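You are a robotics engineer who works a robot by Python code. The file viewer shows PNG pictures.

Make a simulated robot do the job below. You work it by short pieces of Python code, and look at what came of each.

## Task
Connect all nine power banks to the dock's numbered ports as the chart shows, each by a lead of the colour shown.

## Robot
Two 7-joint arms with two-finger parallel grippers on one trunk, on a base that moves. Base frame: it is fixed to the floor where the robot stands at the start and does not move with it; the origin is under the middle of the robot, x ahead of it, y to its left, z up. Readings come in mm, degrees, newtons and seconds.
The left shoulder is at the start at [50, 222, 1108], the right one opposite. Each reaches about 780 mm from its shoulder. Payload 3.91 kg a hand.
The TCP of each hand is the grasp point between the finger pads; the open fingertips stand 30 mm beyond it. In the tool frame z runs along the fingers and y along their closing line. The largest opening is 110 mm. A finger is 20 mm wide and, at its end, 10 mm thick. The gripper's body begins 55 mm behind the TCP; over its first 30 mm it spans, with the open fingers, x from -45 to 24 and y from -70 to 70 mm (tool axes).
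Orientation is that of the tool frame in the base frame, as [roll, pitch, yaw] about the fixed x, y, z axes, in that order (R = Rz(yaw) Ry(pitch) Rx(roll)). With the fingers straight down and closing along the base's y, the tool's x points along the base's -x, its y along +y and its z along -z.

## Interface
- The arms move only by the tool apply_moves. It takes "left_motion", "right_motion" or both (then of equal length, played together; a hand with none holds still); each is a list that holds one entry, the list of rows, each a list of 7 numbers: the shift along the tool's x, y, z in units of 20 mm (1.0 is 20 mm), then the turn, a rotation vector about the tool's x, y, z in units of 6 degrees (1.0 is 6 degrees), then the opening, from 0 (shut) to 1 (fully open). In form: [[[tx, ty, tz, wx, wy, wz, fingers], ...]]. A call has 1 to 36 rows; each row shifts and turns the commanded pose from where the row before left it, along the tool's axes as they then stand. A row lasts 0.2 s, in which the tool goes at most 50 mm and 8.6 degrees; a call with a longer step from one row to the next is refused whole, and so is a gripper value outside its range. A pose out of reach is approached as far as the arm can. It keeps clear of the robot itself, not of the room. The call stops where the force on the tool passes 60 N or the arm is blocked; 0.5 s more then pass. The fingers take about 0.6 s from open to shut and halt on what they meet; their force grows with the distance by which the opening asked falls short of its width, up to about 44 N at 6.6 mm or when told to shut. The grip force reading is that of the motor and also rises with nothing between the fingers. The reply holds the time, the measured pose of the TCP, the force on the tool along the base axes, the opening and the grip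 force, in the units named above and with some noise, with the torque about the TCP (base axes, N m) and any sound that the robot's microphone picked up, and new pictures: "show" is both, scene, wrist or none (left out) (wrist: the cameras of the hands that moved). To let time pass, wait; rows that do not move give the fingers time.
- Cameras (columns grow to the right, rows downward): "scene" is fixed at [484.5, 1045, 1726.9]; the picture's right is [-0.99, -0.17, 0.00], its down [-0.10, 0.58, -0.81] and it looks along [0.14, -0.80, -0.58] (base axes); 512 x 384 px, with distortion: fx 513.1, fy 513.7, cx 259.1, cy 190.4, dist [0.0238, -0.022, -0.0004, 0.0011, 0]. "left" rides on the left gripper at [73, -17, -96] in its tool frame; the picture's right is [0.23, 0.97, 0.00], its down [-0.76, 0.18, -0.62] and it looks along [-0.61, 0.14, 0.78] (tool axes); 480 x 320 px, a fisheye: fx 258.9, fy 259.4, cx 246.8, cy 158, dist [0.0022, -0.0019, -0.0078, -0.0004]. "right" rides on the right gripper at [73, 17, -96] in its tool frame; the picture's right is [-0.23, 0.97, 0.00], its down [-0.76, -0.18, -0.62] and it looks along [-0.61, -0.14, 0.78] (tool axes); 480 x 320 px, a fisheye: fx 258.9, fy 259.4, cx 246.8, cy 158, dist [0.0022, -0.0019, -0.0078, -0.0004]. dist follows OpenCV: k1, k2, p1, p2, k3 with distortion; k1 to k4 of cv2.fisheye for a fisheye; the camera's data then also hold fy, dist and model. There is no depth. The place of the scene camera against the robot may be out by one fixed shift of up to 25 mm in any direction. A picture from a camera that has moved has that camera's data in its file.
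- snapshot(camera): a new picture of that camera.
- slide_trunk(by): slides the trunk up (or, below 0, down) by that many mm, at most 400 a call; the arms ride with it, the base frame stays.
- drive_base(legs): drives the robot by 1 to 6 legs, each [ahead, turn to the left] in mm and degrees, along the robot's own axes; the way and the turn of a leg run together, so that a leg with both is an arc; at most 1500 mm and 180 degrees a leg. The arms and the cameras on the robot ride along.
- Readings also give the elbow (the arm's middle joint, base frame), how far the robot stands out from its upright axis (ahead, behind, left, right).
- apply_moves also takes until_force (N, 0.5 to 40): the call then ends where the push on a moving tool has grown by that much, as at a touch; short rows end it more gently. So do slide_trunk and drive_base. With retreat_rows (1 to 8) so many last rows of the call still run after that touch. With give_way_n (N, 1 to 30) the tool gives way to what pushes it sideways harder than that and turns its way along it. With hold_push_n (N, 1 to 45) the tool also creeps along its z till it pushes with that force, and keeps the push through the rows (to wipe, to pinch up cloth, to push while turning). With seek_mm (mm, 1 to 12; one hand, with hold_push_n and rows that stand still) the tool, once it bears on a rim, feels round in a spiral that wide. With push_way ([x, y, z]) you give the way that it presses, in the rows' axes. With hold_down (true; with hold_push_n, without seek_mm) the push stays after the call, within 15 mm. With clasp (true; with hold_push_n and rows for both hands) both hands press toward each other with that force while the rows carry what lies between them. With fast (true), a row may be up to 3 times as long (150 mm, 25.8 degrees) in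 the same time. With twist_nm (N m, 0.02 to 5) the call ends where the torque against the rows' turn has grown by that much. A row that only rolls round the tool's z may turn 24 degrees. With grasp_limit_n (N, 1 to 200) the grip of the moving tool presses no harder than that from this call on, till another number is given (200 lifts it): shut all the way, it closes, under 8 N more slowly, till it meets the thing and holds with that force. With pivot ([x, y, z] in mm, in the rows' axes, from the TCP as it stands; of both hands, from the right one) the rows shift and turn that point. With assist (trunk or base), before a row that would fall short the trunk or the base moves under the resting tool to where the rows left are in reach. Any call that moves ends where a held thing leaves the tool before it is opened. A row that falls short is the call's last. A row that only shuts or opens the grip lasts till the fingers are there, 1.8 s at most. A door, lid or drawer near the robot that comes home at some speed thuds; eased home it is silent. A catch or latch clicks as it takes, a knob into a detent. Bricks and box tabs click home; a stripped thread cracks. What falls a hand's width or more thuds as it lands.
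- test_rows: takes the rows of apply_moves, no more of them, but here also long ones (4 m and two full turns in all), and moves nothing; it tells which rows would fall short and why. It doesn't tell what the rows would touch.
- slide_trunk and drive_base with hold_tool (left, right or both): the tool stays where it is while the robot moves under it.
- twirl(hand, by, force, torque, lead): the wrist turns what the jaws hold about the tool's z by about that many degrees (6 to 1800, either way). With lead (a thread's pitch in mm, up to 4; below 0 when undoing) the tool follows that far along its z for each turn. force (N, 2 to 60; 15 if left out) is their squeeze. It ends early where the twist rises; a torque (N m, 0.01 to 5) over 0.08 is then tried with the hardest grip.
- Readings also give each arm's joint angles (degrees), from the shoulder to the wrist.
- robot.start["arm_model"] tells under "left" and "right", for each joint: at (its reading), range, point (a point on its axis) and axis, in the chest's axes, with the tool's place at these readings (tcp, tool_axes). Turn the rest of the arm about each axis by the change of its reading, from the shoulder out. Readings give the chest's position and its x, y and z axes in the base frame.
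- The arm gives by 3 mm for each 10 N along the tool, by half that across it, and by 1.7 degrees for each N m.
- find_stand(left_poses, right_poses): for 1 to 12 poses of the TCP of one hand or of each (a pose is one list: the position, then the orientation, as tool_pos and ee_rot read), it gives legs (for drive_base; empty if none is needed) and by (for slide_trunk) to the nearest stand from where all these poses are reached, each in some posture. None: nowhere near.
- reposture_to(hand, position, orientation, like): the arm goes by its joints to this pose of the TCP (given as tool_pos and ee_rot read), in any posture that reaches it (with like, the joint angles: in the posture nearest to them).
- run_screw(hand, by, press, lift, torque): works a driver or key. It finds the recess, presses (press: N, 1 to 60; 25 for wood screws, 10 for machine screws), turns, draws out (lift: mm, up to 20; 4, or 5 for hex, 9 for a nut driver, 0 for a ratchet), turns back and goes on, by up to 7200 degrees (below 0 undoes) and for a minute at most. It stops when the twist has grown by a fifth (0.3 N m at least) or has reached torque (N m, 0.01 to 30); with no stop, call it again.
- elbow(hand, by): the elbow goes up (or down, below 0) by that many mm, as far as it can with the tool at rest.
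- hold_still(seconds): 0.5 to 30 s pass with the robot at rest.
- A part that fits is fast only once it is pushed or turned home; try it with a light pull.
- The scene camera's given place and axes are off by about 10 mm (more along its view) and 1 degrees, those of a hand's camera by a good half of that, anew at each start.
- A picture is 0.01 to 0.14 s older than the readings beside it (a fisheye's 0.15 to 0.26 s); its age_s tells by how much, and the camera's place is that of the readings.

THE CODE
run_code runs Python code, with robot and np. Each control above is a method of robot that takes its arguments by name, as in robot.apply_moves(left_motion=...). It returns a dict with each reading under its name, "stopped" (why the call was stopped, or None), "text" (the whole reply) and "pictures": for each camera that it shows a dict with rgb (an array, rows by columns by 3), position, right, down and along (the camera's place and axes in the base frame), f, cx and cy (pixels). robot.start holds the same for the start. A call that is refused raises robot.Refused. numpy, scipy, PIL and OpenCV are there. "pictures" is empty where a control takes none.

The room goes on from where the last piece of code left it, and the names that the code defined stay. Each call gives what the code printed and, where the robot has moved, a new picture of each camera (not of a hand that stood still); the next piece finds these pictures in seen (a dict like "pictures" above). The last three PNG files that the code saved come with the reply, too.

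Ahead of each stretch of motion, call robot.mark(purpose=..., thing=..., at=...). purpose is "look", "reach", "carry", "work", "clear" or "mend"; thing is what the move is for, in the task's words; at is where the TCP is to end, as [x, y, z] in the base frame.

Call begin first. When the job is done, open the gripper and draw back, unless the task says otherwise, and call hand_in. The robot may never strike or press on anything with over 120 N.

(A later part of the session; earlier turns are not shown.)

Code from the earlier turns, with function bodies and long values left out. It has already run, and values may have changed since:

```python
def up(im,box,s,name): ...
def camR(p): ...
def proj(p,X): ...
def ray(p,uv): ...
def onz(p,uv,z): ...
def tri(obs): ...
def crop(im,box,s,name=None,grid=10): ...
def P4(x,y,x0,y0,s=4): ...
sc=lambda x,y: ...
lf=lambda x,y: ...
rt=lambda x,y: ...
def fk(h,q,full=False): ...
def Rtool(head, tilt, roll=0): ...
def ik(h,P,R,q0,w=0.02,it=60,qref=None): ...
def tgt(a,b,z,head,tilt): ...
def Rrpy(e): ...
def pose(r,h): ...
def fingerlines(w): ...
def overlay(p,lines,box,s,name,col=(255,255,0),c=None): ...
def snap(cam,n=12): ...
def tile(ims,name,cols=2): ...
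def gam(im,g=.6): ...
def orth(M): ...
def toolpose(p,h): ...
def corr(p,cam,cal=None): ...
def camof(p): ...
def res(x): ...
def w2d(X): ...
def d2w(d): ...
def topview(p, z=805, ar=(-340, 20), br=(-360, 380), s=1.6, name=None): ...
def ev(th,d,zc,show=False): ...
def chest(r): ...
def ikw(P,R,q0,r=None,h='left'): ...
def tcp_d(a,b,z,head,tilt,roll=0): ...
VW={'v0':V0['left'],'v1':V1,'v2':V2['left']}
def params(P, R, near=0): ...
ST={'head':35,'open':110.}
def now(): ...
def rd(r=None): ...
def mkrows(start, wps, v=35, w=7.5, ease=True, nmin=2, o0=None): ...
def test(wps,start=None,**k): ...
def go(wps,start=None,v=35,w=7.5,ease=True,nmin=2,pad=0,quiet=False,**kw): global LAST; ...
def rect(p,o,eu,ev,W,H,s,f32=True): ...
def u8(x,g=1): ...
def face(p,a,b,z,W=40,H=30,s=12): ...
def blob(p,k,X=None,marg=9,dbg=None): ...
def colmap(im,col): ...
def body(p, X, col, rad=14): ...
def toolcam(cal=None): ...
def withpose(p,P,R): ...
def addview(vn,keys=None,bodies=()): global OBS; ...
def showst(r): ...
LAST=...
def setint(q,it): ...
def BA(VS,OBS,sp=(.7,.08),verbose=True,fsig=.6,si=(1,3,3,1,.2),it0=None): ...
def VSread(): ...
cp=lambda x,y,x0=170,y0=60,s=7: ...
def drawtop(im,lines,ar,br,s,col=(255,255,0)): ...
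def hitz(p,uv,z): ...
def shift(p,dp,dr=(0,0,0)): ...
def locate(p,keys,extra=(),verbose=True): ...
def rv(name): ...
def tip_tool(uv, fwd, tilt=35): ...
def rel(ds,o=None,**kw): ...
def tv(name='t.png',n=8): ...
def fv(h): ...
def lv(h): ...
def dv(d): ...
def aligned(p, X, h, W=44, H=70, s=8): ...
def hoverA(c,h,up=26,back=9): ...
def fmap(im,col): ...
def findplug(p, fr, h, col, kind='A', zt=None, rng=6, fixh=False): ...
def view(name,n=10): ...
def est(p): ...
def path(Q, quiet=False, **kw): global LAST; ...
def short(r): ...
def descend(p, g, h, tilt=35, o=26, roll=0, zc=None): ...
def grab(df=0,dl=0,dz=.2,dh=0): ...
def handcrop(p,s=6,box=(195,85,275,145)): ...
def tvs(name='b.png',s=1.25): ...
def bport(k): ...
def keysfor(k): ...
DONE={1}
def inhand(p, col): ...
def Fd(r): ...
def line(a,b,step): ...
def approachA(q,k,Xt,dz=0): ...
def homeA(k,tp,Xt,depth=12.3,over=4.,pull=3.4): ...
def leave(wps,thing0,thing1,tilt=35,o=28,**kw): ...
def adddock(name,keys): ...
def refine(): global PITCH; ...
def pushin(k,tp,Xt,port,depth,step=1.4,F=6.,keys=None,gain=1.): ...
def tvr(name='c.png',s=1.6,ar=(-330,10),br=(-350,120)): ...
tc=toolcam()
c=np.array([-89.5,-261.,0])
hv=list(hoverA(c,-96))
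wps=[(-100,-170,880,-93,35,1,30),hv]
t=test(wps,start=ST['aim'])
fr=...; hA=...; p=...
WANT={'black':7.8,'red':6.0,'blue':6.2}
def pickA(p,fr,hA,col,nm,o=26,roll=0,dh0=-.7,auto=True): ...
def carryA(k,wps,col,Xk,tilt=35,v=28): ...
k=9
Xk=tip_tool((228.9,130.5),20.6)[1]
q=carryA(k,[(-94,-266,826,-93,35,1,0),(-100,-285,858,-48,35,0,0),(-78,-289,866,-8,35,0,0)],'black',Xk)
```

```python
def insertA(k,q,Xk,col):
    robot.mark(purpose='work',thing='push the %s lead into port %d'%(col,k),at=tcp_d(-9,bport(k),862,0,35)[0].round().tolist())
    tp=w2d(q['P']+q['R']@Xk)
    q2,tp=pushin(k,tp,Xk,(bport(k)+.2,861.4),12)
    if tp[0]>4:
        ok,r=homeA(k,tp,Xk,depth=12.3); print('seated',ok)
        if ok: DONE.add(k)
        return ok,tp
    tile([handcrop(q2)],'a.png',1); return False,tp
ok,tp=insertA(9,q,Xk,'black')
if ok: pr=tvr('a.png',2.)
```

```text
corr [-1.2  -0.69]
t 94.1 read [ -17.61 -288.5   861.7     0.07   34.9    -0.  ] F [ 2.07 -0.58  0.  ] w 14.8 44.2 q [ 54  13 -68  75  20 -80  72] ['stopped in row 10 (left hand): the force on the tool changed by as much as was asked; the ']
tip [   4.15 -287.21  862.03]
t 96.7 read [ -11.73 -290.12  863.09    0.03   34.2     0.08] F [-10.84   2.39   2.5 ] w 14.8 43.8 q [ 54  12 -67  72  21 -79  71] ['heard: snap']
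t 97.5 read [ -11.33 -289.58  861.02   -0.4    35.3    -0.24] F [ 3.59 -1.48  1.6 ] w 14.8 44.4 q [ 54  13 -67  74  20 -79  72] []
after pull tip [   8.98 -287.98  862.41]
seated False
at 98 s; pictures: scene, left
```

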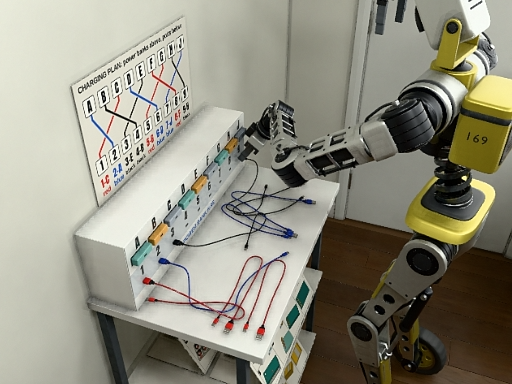

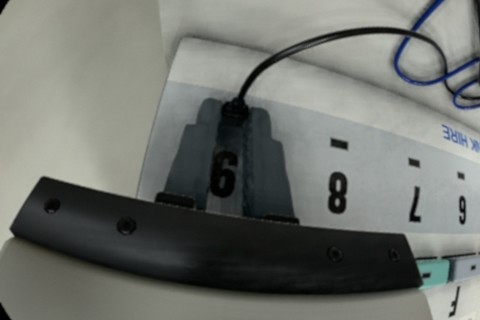

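```python
q=locate(rv('j'),keysfor(9)+['n6','p6'])
print(est(q),w2d(q['P']+q['R']@Xk))
b=(200,95,265,150)
tile([crop(gam(VW[v]['rgb'],.5),b,7,grid=5) for v in('i','j','v15')],'a.png',3)
pr=tvr('b.png',2.)
```

```text
locate ['p7', 'n7', 'p8', 'n8', 'n6', 'p6'] dp [-0.17  1.98  0.78] [-0.01  0.01  0.07] res [-0.06  0.03 -0.15 -0.1   0.05  0.07 -0.13 -0.09 -0.   -0.51  0.18  0.09]
[ -11.67 -288.35  862.59   -0.23   35.23   -0.23] [   8.94 -288.04  862.47]
at 98 s; pictures: a.png, b.png
```

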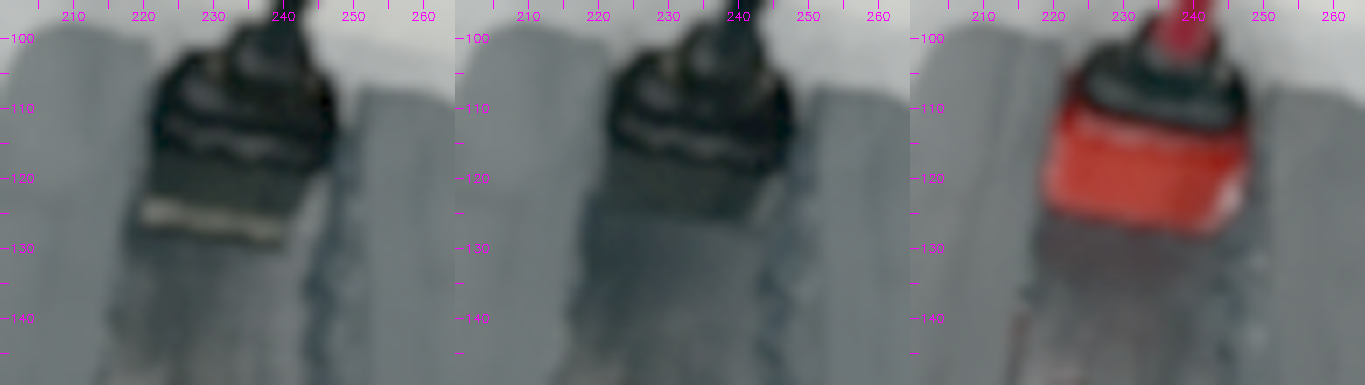

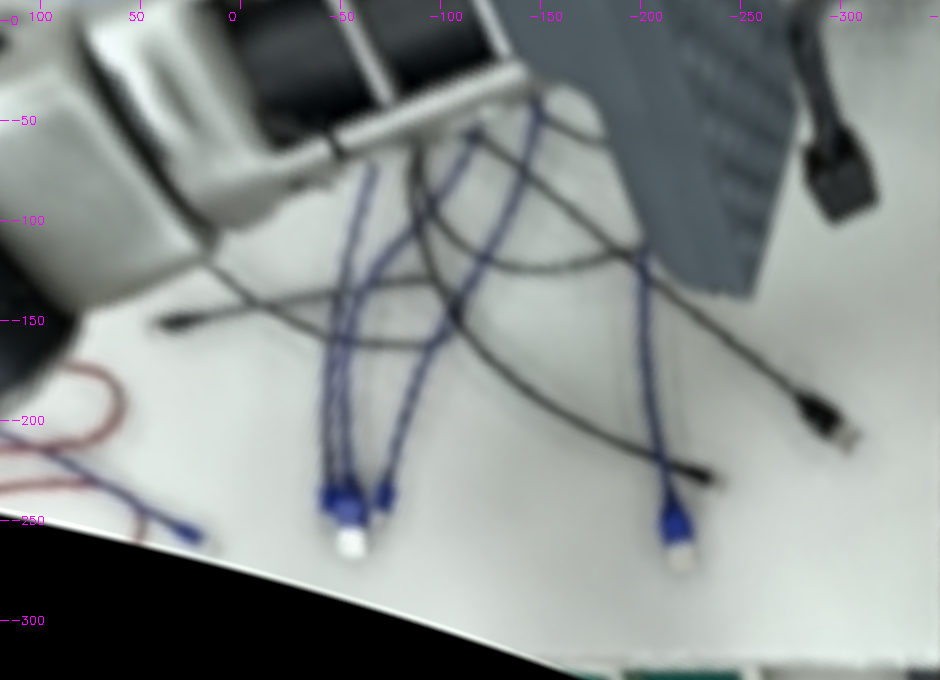

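```python
DONE.add(9)
c=np.array([-254.,-214.,0]); hv=hoverA(c,-177)
r=leave([(-140,-275,915,-55,35,0,30),(-225,-230,880,-150,35,0,30),hv],'black lead in port 9','blue lead, large plug')
if r:
    p=view('h7'); fr,hA,w_,im=findplug(p,c+7*fv(-177),-177,'blue'); print(fr,hA,w_)
    tile([im,handcrop(p,5,(190,45,290,125))],'a.png')
```

```text
27 rows every row is in reach
t 103.7 read [-242.01 -213.46  833.89 -177.14   35.2    -0.16] F [ 0.89 -0.32  0.  ] w 29.6 0.0 q [  59   27  -80   78   96  -93 -113] []
[-259.73 -215.79  807.4 ] -163.82793867413864 14.45
at 104 s; pictures: scene, left, a.png
```

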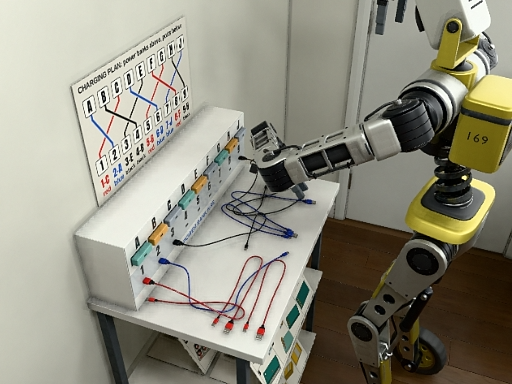

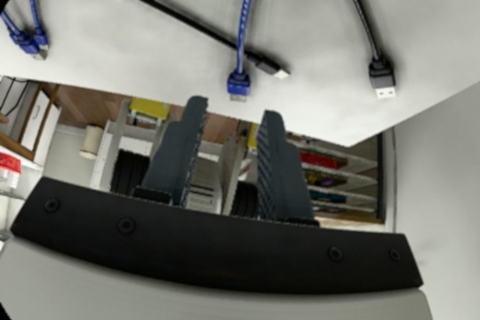

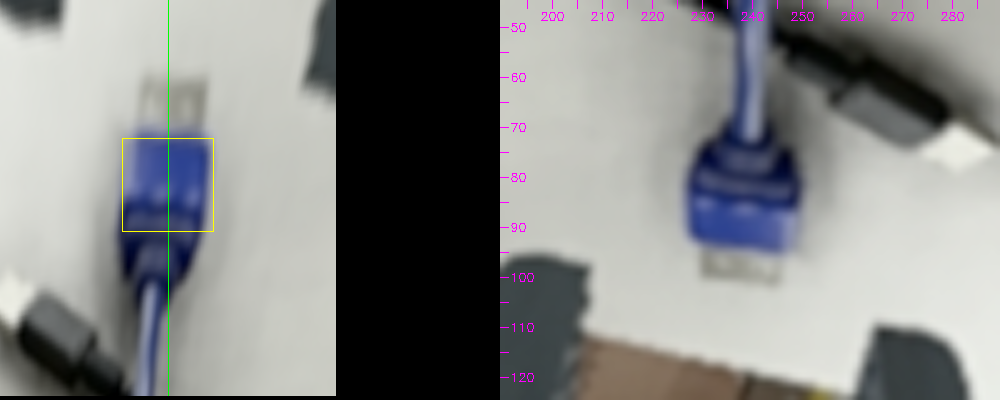

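```python
import functools
_fp=findplug
findplug=functools.partial(_fp,fixh=True)
fr,hA,w_,im=findplug(p,fr,-169.5,'blue'); print(fr)
g=pickA(p,fr,hA,'blue','7',o=24)
findplug=_fp
```

```text
[-259.89 -215.26  807.4 ]
t 106.7 read [-254.1  -212.74  805.66 -170.24   35.1    -0.16] F [ 0.14 -0.17  1.1 ] w 23.7 0.0 q [  56   29  -82   79   96  -86 -109] ['stopped in row 12 (left hand): the force on the tool changed by as much as was asked; the ']
est [-254.8  -213.31  805.99 -170.17   35.08   -0.17] front ahead 1.1588592099619146 left 1.9524918946474323 dh 0.6680421659496005
at 107 s; pictures: scene, left, a.png
```

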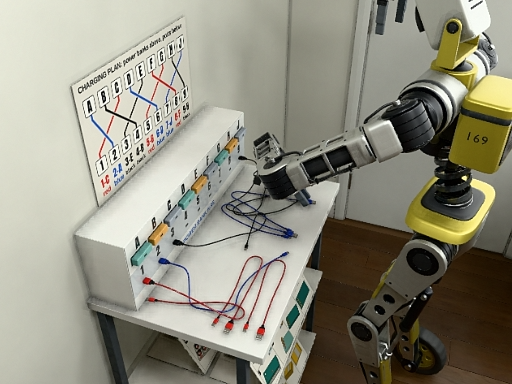

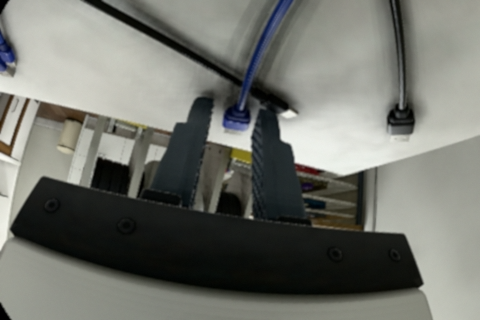

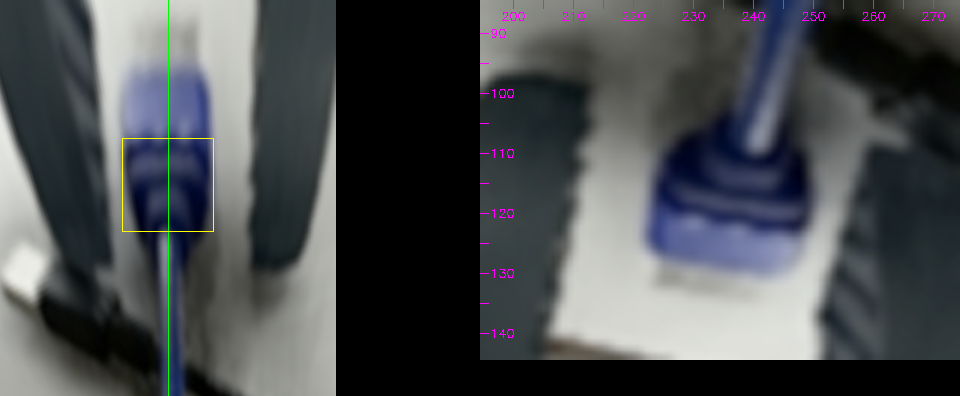

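```python
r=grab(4.5,1.5,.3); g=view('g7')
tile([handcrop(g),handcrop(rv('g2'))],'a.png')
```

```text
t 108.3 read [-257.84 -217.17  804.57 -169.77   34.8     0.08] F [ 0.44 -0.62  2.5 ] w 15.1 44.4 q [  55   29  -82   80   96  -86 -108] []
at 108 s; pictures: scene, left, a.png
```

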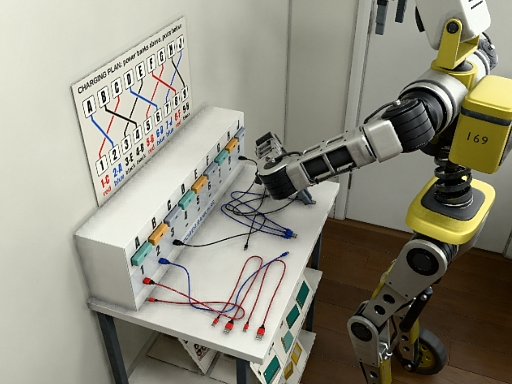

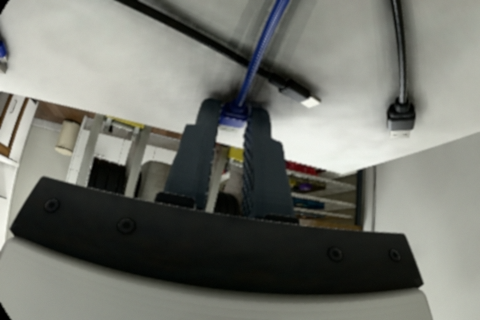

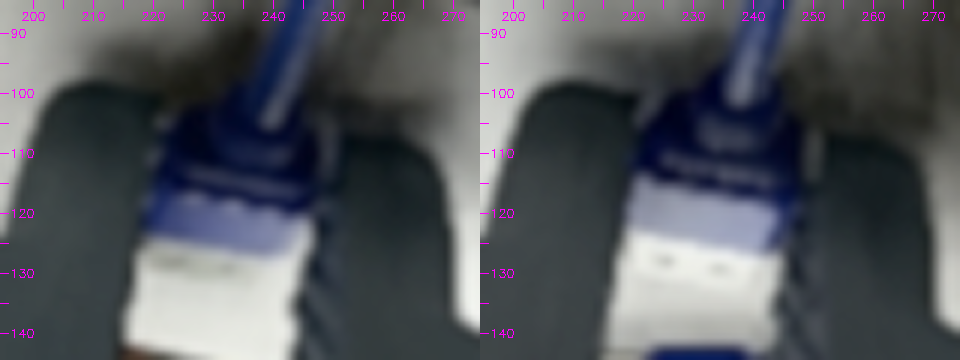

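```python
k=7; Xk=tip_tool((227.8,130.),21.5)[1]
q=carryA(k,[(-252,-214,828,-165,35,0,0),(-200,-190,868,-100,37,0,0),(-130,-160,880,-35,39,0,0),(-80,-147,868,-3,39.5,0,0)],'blue',Xk,39.5,v=30)
```

```text
28 rows every row is in reach
t 114.4 read [ -27.19 -146.02  861.18   -0.     39.6     0.15] F [0.08 0.12 0.2 ] w 15.1 43.8 q [ 38  37 -56 100  15 -77  68] []
refine cost 22.4 n 227 pitch 71.907 rot [-0.03  0.05  0.12]
{'cA': [-16.1, 0.2, 943.9], 'cB': [-16.5, -0.4, 944.3], 'cC': [-16.5, -0.0, 944.4], 'cD': [-16.5, 0.2, 944.4], 'cE': [-16.3, 0.8, 944.0], 'lA': [-0.0, 0.6, 975.2], 'lB': [-0.0, 0.5, 976.1], 'lD': [0.0, 0.7, 976.4], 'n1': [0.3, -0.7, 892.2], 'n2': [0.3, -0.0, 891.7], 'n3': [0.4, -0.4, 891.6], 'n4': [0.3, -0.4, 891.7], 'n5': [0.4, 0.5, 891.5], 'n6': [0.3, 1.0, 891.3], 'n7': [0.3, 0.4, 893.9], 'n8': [0.3, 0.5, 891.5], 'n9': [0.3, -0.2, 891.9]}
locate ['p5', 'n5', 'p6', 'n6', 'p8', 'n8', 'n9'] dp [-0.06  2.61 -0.09] [-0.04  0.02  0.03] res [ 0.04  0.09  0.01 -0.22 -0.05  0.02 -0.   -0.14  0.01 -0.18 -0.04  0.5   0.11  0.15]
true [ -26.61 -143.49  860.99    0.03   39.51    0.07] tip top [  -5.12 -143.78  861.93] edge 125.19999999999953
at 114 s; pictures: scene, left, a.png
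```

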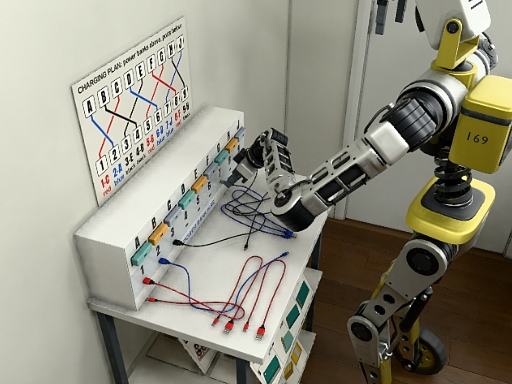

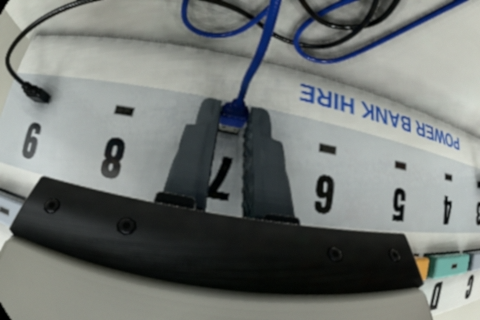

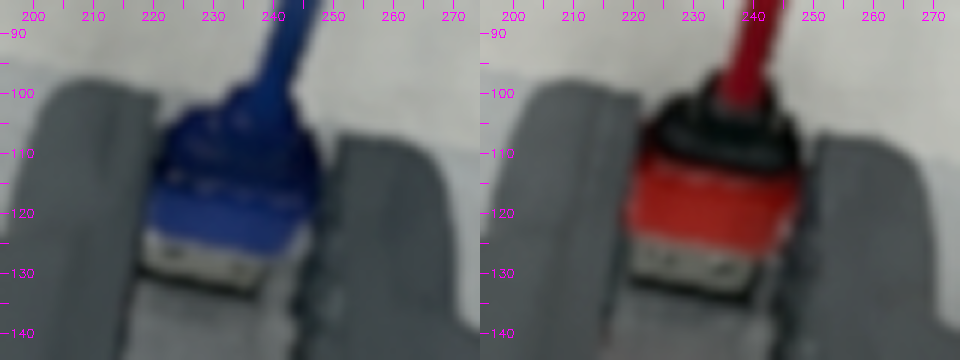

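```python
Xk=tip_tool((228.0,130.4),21.5)[1]
def insertA(k,q,Xk,col):
    robot.mark(purpose='work',thing='push the %s lead into port %d'%(col,k),at=tcp_d(-9,bport(k),862,0,35)[0].round().tolist())
    tp=w2d(q['P']+q['R']@Xk)
    q2,tp=pushin(k,tp,Xk,(bport(k)+.2,861.4),12)
    if tp[0]>3:
        ok,r=homeA(k,tp,Xk,depth=max(tp[0]+5.3,11))
        tile([crop(gam(VW[v]['rgb'],.55),(200,95,265,145),5,grid=0) for v in('i','j')],'a.png'); print('seated',ok)
        if ok: DONE.add(k)
        return ok,tp
    tile([handcrop(q2)],'a.png',1); return False,tp
ok,tp=insertA(7,q,Xk,'blue')
if ok: pr=tvr('b.png',2.)
```

```text
corr [-0.   -0.78]
t 117.3 read [ -16.3  -145.55  860.65   -0.1    39.5     0.15] F [ 0.13 -0.59 -0.1 ] w 15.1 43.9 q [ 39  36 -56  97  15 -76  67] ['stopped in row 12 (left hand): the force on the tool changed by as much as was asked; the ']
tip [   5.76 -143.33  861.49]
t 119.2 read [ -11.31 -146.    861.25   -0.1    39.2     0.15] F [-10.19   0.79   3.5 ] w 14.9 44.1 q [ 40  36 -56  96  16 -75  66] []
seated False
at 119 s; pictures: scene, left, a.png
```

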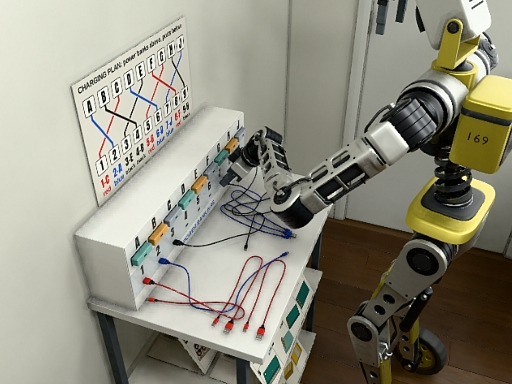

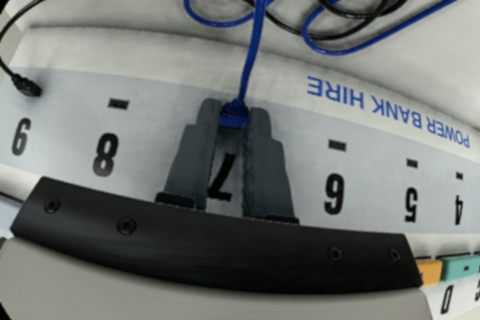

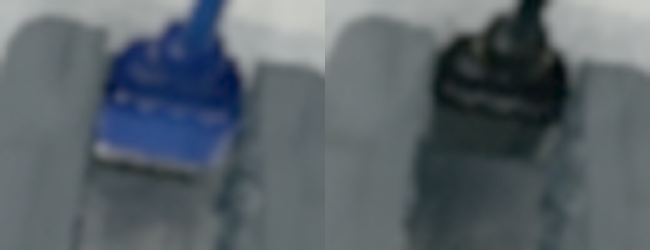

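```python
q=locate(view('j0'),keysfor(7),verbose=False); print(w2d(q['P']+q['R']@Xk), LAST['left_wrist_torque'])
a0=ST['aim'].copy(); z=a0.copy(); z[0]+=3.5
r=path([(*x,0) for x in line(a0,z,1.)],until_force=14.); print(r['left_wrist_torque'])
q=locate(view('j'),keysfor(7),verbose=False); print(w2d(q['P']+q['R']@Xk))
tile([crop(gam(VW[v]['rgb'],.55),(200,95,265,145),7,grid=5) for v in('i','j0','j')],'a.png',3)
```

```text
[   8.81 -143.83  861.5 ] [0.04, 0.12, 0.01]
t 120.2 read [ -10.04 -146.31  860.85   -0.1    38.9     0.16] F [-13.43   2.55   3.3 ] w 14.9 43.9 q [ 40  35 -56  95  16 -75  65] ['heard: snap']
[0.11, 0.17, 0.14]
[  11.93 -143.95  861.5 ]
at 120 s; pictures: scene, a.png
```

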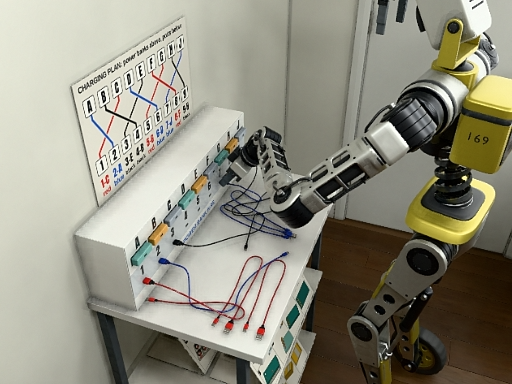

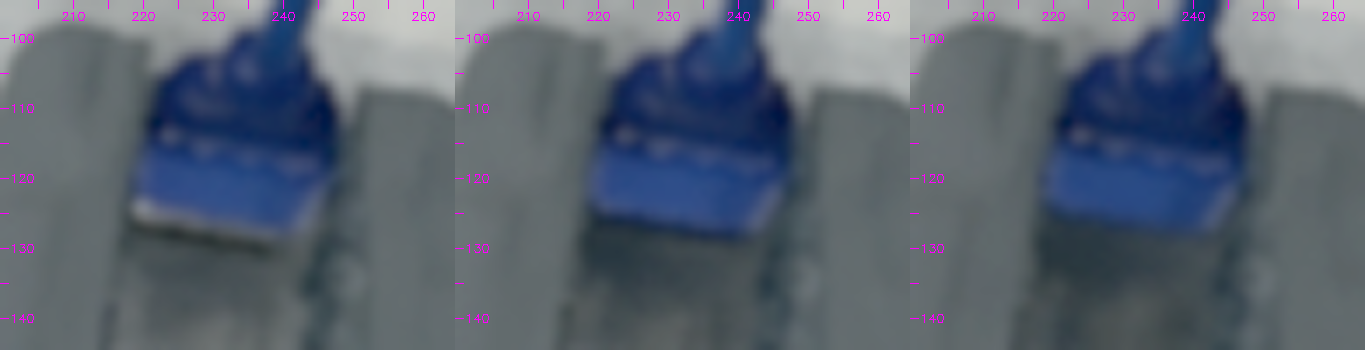

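```python
def pullcheck(k,Xk,back,keys=None):
    a0=ST['aim'].copy(); z=a0.copy(); z[0]-=back
    r=path([(*x,0) for x in line(a0,z,2.5)+[z]])
    q2=locate(view('j'),keys or keysfor(k),verbose=False); tp2=w2d(q2['P']+q2['R']@Xk); print('after pull tip',tp2); return tp2
tp=pullcheck(7,Xk,8.2); DONE.add(7)
def homeA(k,tp,Xt,depth=12.3,over=4.8,pull=3.2):
    a0=ST['aim'].copy(); z=a0.copy(); z[0]+=depth-tp[0]+over
    r=path([(*x,0) for x in line(a0,z,1.2)],until_force=22.); snapd='snap' in r['text']
    if r['stopped'] or not snapd: return False,r
    tp2=pullcheck(k,Xt,-Fd(r)[0]/2.6+pull); ST['pull']=pull
    return Fd(LAST)[0]>1.5,r
def insertA(k,q,Xk,col):
    robot.mark(purpose='work',thing='push the %s lead into port %d'%(col,k),at=tcp_d(-9,bport(k),862,0,35)[0].round().tolist())
    tp=w2d(q['P']+q['R']@Xk)
    q2,tp=pushin(k,tp,Xk,(bport(k)+.2,861.4),12)
    if tp[0]>3:
        ok,r=homeA(k,tp,Xk); print('seated',ok)
        if ok: DONE.add(k)
        return ok,tp
    tile([handcrop(q2)],'a.png',1); return False,tp
pr=tvr('b.png',2.)
q=rv('j'); crop(gam(q['rgb'],.7),(0,60,70,115),8,'a.png');
```

```text
t 121.3 read [ -10.03 -146.3   860.72   -0.06   39.7     0.08] F [ 3.69 -1.46  1.  ] w 14.9 44.0 q [ 39  36 -56  96  15 -75  66] []
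after pull tip [  11.94 -143.9   861.68]
at 121 s; pictures: scene, b.png, a.png
```

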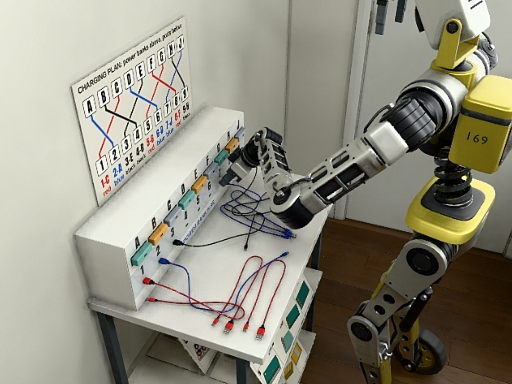

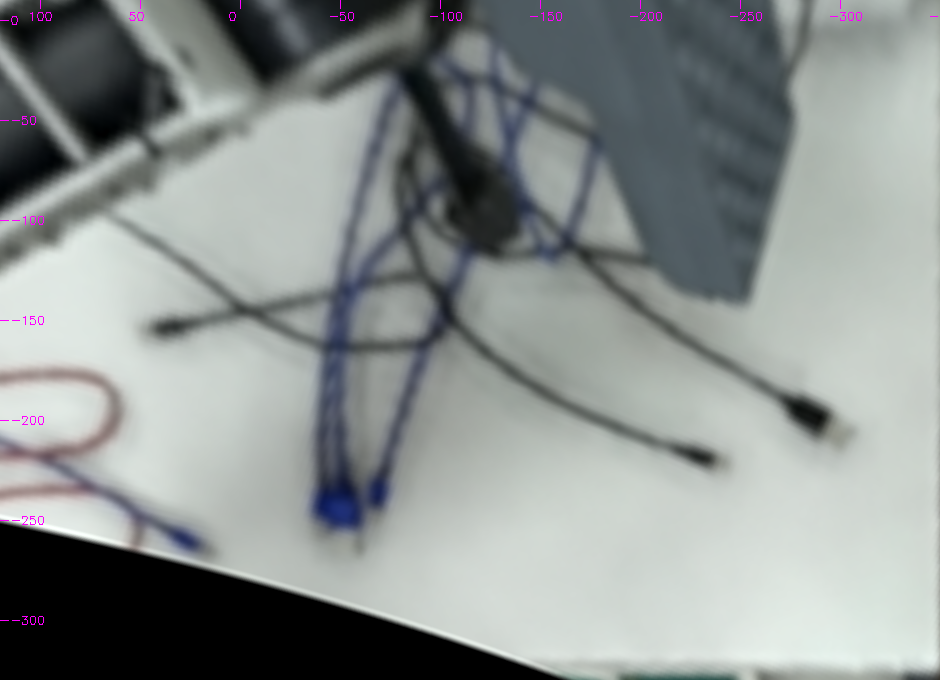

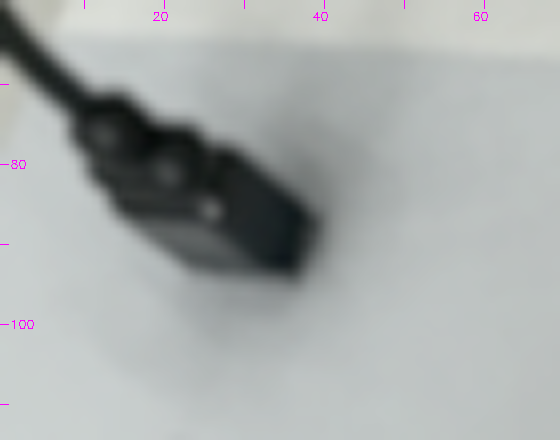

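```python
ST['pull']=3.2
c=np.array([-199.,-285.,0]); hv=hoverA(c,-121)
r=leave([(-125,-190,920,-40,36,0,30),(-180,-255,880,-105,35,0,30),hv],'blue lead in port 7','black lead, large plug',tilt=39.5)
if r:
    p=view('h4'); fr,hA,w_,im=findplug(p,c+7*fv(-121),-121,'black'); print(fr,hA,w_)
    tile([im,handcrop(p,5,(190,45,290,125))],'a.png')
```

```text
20 rows every row is in reach
t 126.2 read [-193.5  -276.29  831.57 -121.19   34.8    -0.08] F [ 0.   0.  -0.9] w 29.5 0.1 q [ 49  33 -69  86  89 -67 -66] []
[-203.82 -292.1   807.4 ] -127.98190704943856 15.2
at 126 s; pictures: scene, left, a.png
```

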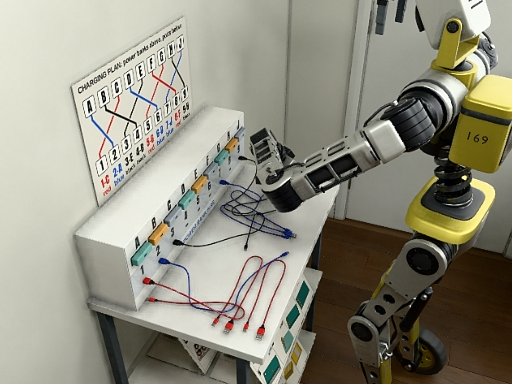

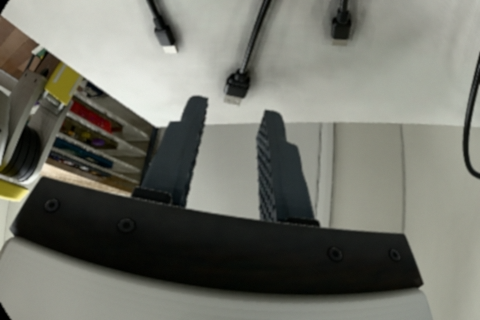

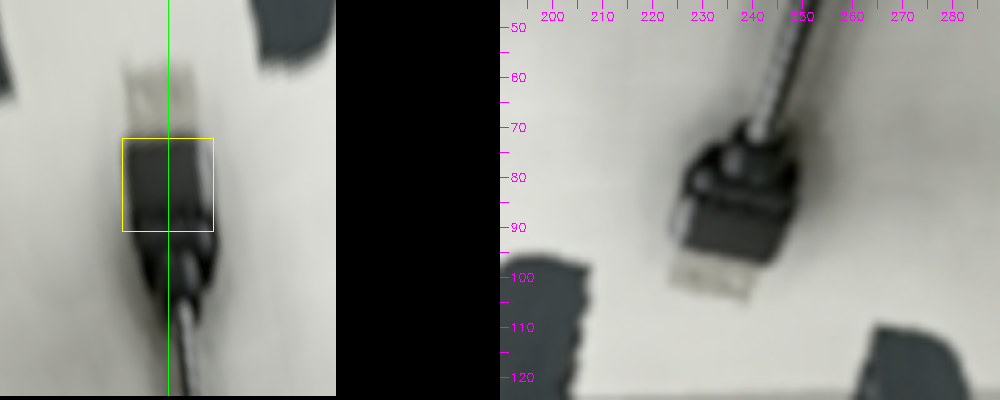

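```python
findplug=functools.partial(_fp,fixh=True)
fr,hA,w_,im=findplug(p,fr,-122.6,'black'); print(fr)
g=pickA(p,fr,hA,'black','4',dh0=-.3)
```

```text
[-203.4  -292.29  807.4 ]
t 128.9 read [-198.2  -284.54  805.47 -122.69   34.8    -0.08] F [0.46 0.71 0.  ] w 26.6 0.1 q [ 48  30 -70  81  88 -66 -69] ['stopped in row 11 (left hand): the force on the tool changed by as much as was asked; the ']
est [-198.35 -285.72  805.11 -122.69   34.8    -0.06] front ahead 8.821901690789671 left -0.4045918070612906 dh 0.09074984123594731
t 129.9 read [-200.11 -285.1   804.84 -122.79   34.7    -0.08] F [ 0.69 -0.36  1.  ] w 14.4 44.2 q [ 48  30 -70  81  87 -66 -69] []
edge 125.7999999999995
at 130 s; pictures: scene, left, a.png
```

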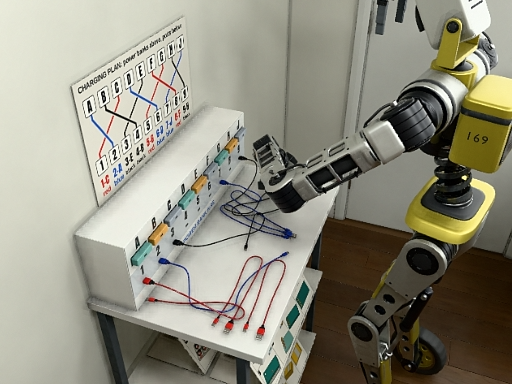

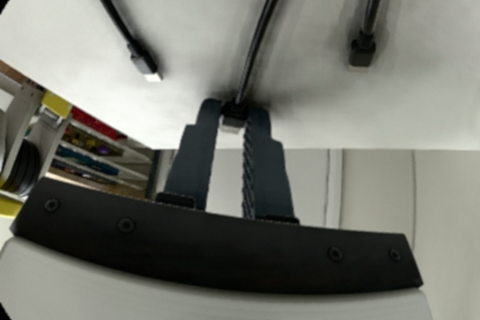

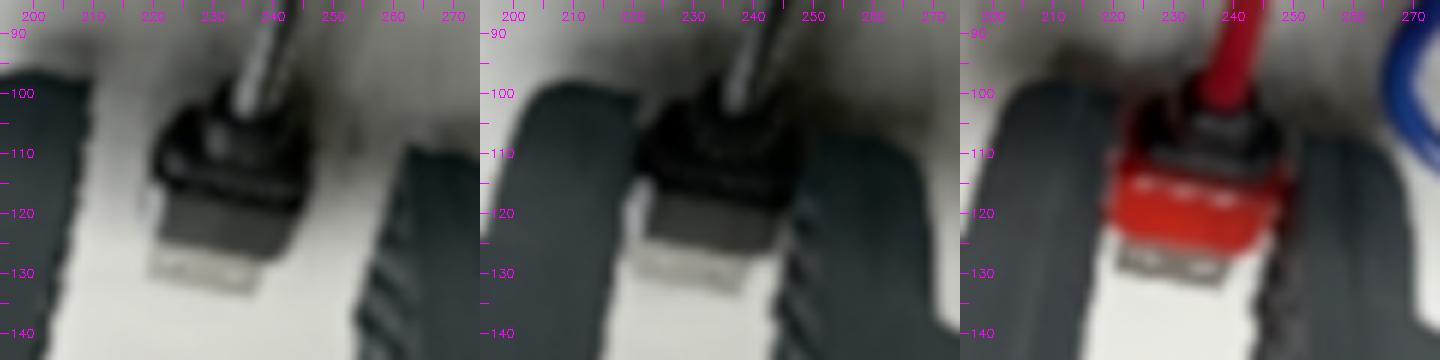

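```python
k=4; Xk=tip_tool((228.9,132.2),22.5)[1]
q=carryA(k,[(-196,-275,830,-118,35,0,0),(-175,-170,890,-70,35,0,0),(-135,-10,895,-22,35,0,0),(-85,62,870,-2,35,0,0)],'black',Xk,35,v=30)
print(np.array([Fd(LAST)]))
```

```text
22 rows every row is in reach
t 134.8 read [-28.23  70.12 863.66   0.14  35.1    0.25] F [-0.06  0.29 -0.1 ] w 14.4 44.9 q [ 29  72 -51 103  39 -52  57] []
refine cost 27.8 n 245 pitch 71.921 rot [-0.03  0.06  0.11]
{'cA': [-16.1, 0.2, 943.9], 'cB': [-16.5, -0.4, 944.3], 'cC': [-16.5, -0.0, 944.4], 'cD': [-16.4, 0.2, 944.5], 'cE': [-16.3, 0.8, 944.0], 'lA': [-0.0, 0.6, 975.2], 'lB': [-0.0, 0.5, 976.2], 'lD': [0.0, 0.7, 976.4], 'n1': [0.3, -0.7, 892.2], 'n2': [0.3, -0.0, 891.6], 'n3': [0.4, -0.4, 891.6], 'n4': [0.3, -0.4, 891.8], 'n5': [0.3, 0.5, 891.7], 'n6': [0.3, 1.0, 891.1], 'n7': [0.3, 0.4, 893.9], 'n8': [0.3, 0.5, 891.5], 'n9': [0.3, -0.2, 891.8]}
locate ['n2', 'n3', 'p5', 'n5', 'p6', 'n6'] dp [ 0.04  1.33 -0.56] [-0.07  0.02  0.07] res [ 0.06  0.05  0.03 -0.03 -0.08 -0.01  0.12 -0.37  0.04  0.    0.    0.48]
true [-27.44  71.13 862.52   0.18  35.11   0.15] tip top [ -4.94  71.88 862.75] edge 125.8999999999995
[[-0.06  0.29 -0.1 ]]
at 135 s; pictures: scene, left, a.png
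```

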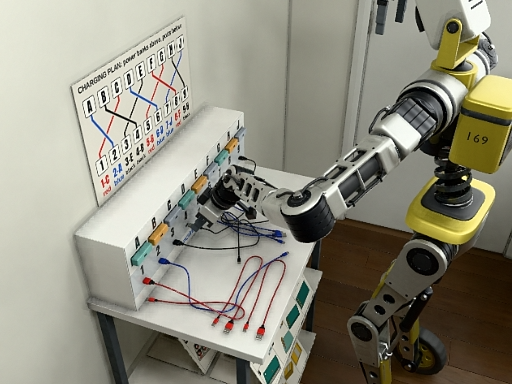

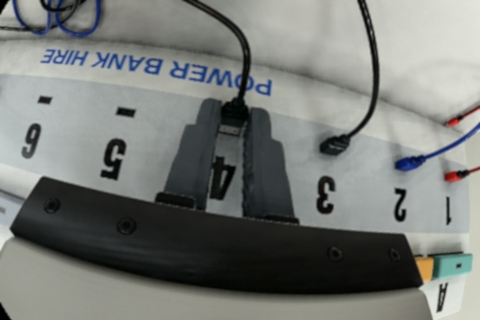

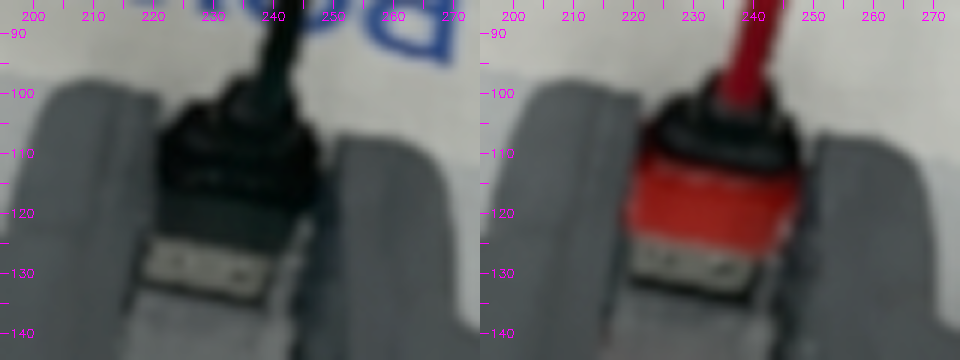

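```python
ok,tp=insertA(4,q,Xk,'black')
if ok: pr=tvr('a.png',2.)
```

```text
corr [ 0.24 -1.35]
t 137.9 read [-16.34  70.09 860.84   0.09  34.7    0.16] F [-0.75  0.15  1.4 ] w 14.4 44.1 q [ 31  70 -51  99  40 -52  54] ['stopped in row 13 (left hand): the force on the tool changed by as much as was asked; the ']
tip [  7.07  72.75 861.12]
t 140.2 read [-11.22  71.13 861.11  -0.23  34.6    0.  ] F [-8.97 -1.1   3.1 ] w 14.4 43.6 q [ 32  69 -51  98  42 -52  52] ['heard: snap']
t 141.0 read [-11.28  71.2  860.89  -0.13  35.2    0.  ] F [ 2.56 -0.99 -0.9 ] w 14.4 44.2 q [ 31  69 -51  99  40 -51  54] []
after pull tip [ 11.58  72.75 861.2 ]
seated True
at 141 s; pictures: scene, left, a.png
```

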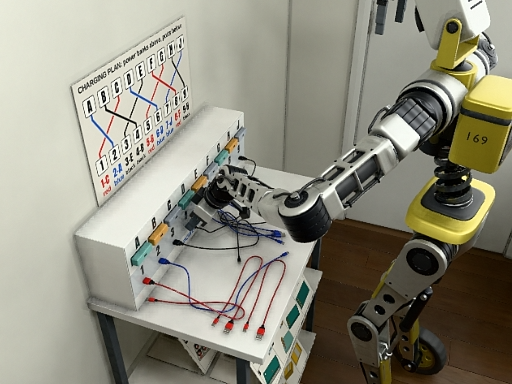

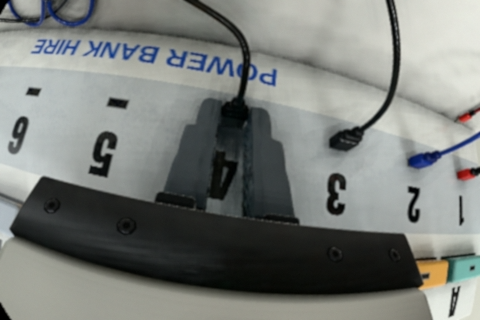

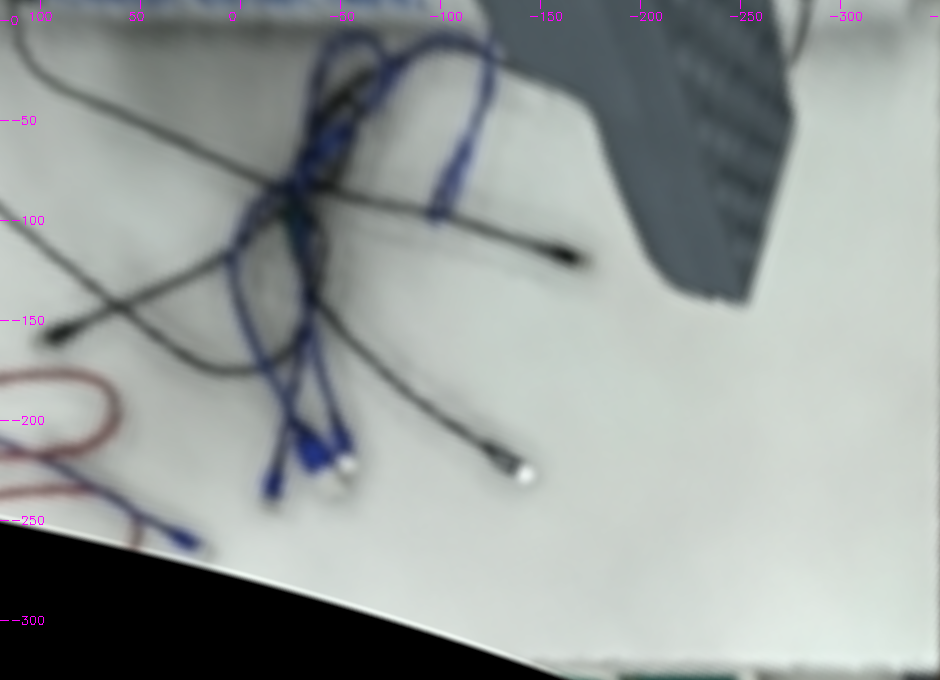

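```python
c=np.array([-216.,-38.,0]); hv=hoverA(c,-152,up=34)
r=leave([(-130,40,925,-45,35,0,30),(-195,-18,895,-125,35,0,30),hv],'black lead in port 4','blue lead, large plug')
if r:
    p=view('h6'); 
    tile([topview(p,805,(-260,-160),(-85,15),6),handcrop(p,5,(170,20,300,125))],'a.png')
```

```text
24 rows every row is in reach
t 146.7 read [-204.93  -33.68  841.1  -152.21   34.9     0.16] F [-0.14  0.17 -0.5 ] w 28.9 0.1 q [  40   57  -57   86   98  -93 -115] []
at 147 s; pictures: scene, left, a.png
```

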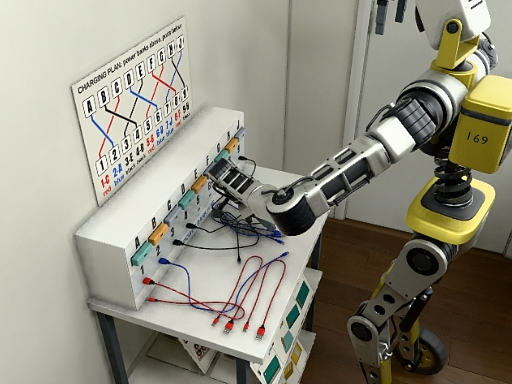

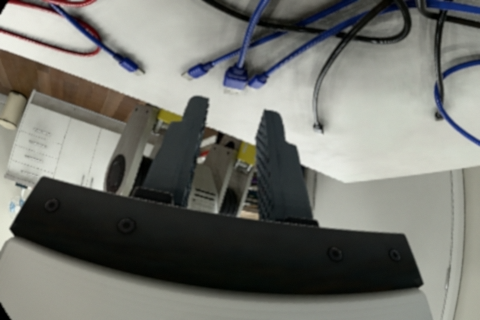

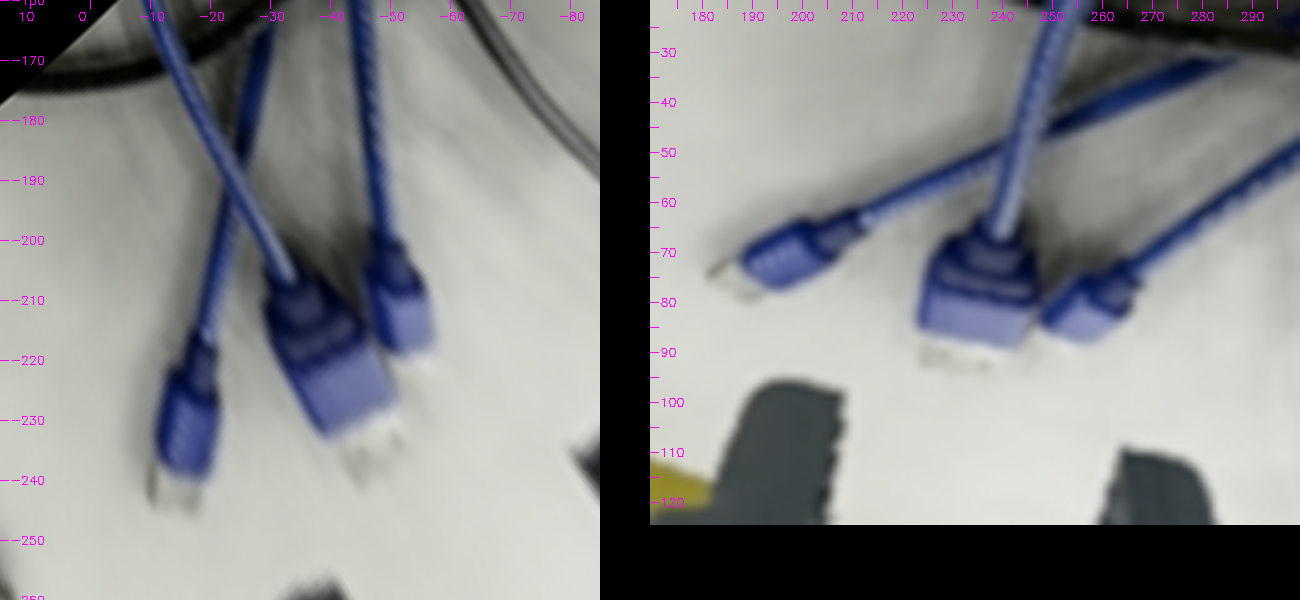

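```python
fr,hA,w_,im=findplug(p,np.array([-227.5,-42.7]),-150.5,'blue',rng=3); print(fr)
ph=p
r=descend(p,np.array([-227.5,-42.7,0])+17*fv(-150.5),-150.5,o=23)
p=view('t6'); print(est(p))
tile([topview(p,805,(-260,-160),(-85,15),6),handcrop(p,5,(170,40,300,145))],'a.png')
```

```text
[-226.48  -43.1   807.4 ]
t 150.8 read [-243.84  -49.09  806.6  -150.71   34.9     0.16] F [-1.01 -1.03 -0.9 ] w 23.4 0.0 q [  34   57  -58   92   95  -85 -111] ['stopped in row 14 (left hand): the force on the tool changed by as much as was asked; the ']
[-243.56  -49.93  805.93 -150.67   34.86    0.12]
at 151 s; pictures: scene, left, a.png
```

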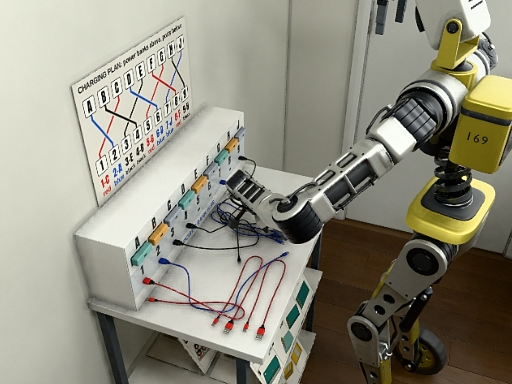

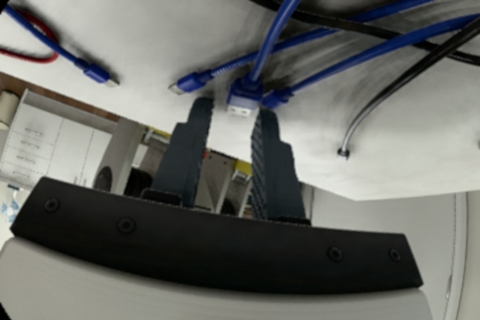

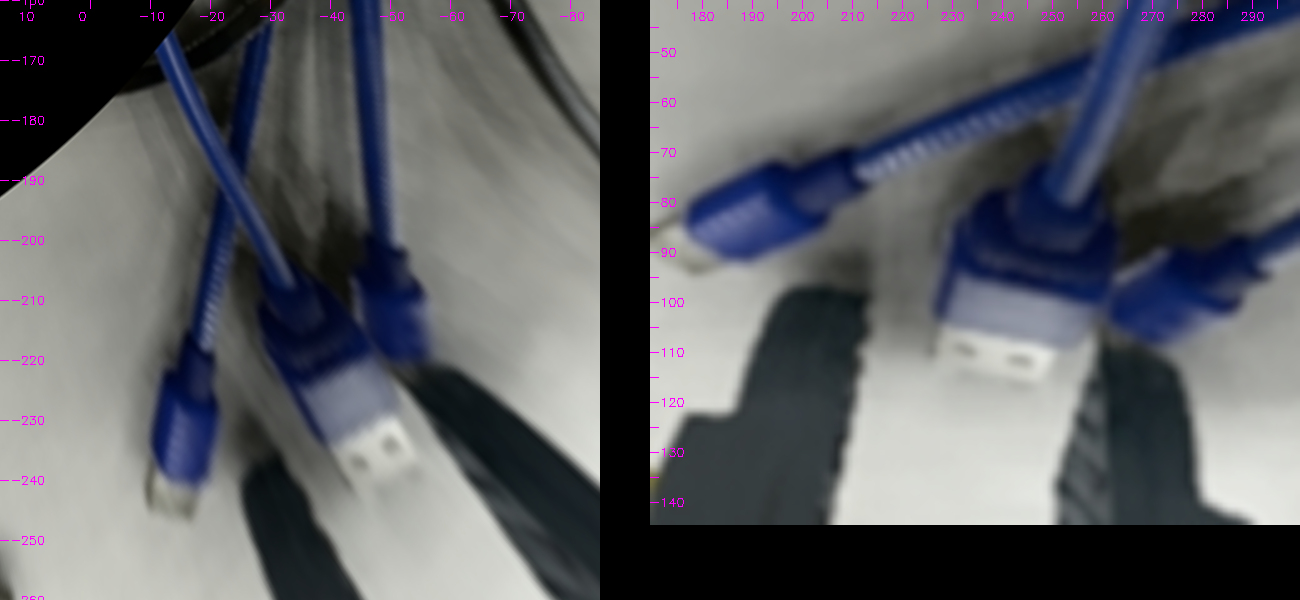

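```python
c5=lambda x,y,y0: np.array([(x-650)/5-.5+170,y/5-.5+y0])
for nm,u1,u2 in[('tip',c5(953,368,20),c5(988,377,40)),('front',c5(970,340,20),c5(1012,331,40)),('junc',c5(1001,238,20),c5(1068,204,40))]:
    X,e_=tri([(ph,u1),(p,u2)]); print(nm,w2d(X),np.ravel(e_))
e=est(p); fr,hA,w_,im=findplug(p,np.array([-228.,-43.5]),-154.,'blue',zt=e[2]-6.0+.7,rng=3); print(fr)
g=fr-6.2*fv(hA); d=g-e[:3]; d[2]=0; print(d@fv(hA),d@lv(hA))
a0=ST['aim'].copy(); m=a0.copy(); m[:3]+=lv(hA)*(d@lv(hA)-.3)-2*fv(hA)+[0,0,.6]; m[3]=hA; z=m.copy(); z[:3]+=fv(hA)*(d@fv(hA)+2)
r=path([(*x,22) for x in line(a0,m,2.)+line(m,z,3.)+[z]],until_force=8.)
p=view('t6b'); print(est(p))
tile([topview(p,805,(-260,-160),(-85,15),5),handcrop(p,5,(180,60,290,145))],'a.png')
```

```text
tip [-228.81  -42.94  811.33] [-0.4   0.23  0.56 -0.31]
front [-231.31  -46.47  803.85] [-0.15  0.11  0.2  -0.15]
junc [-210.57  -35.91  802.16] [-0.36  0.48  0.54 -0.69]
[-226.37  -42.15  808.23]
-25.064588017797433 0.5452358057478839
t 153.3 read [-218.43  -38.42  805.4  -154.14   34.9    -0.16] F [-0.87 -0.7   2.4 ] w 22.5 0.1 q [  37   54  -58   85   95  -90 -117] []
[-219.16  -39.01  805.69 -154.18   34.91   -0.14]
at 153 s; pictures: scene, left, a.png
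```

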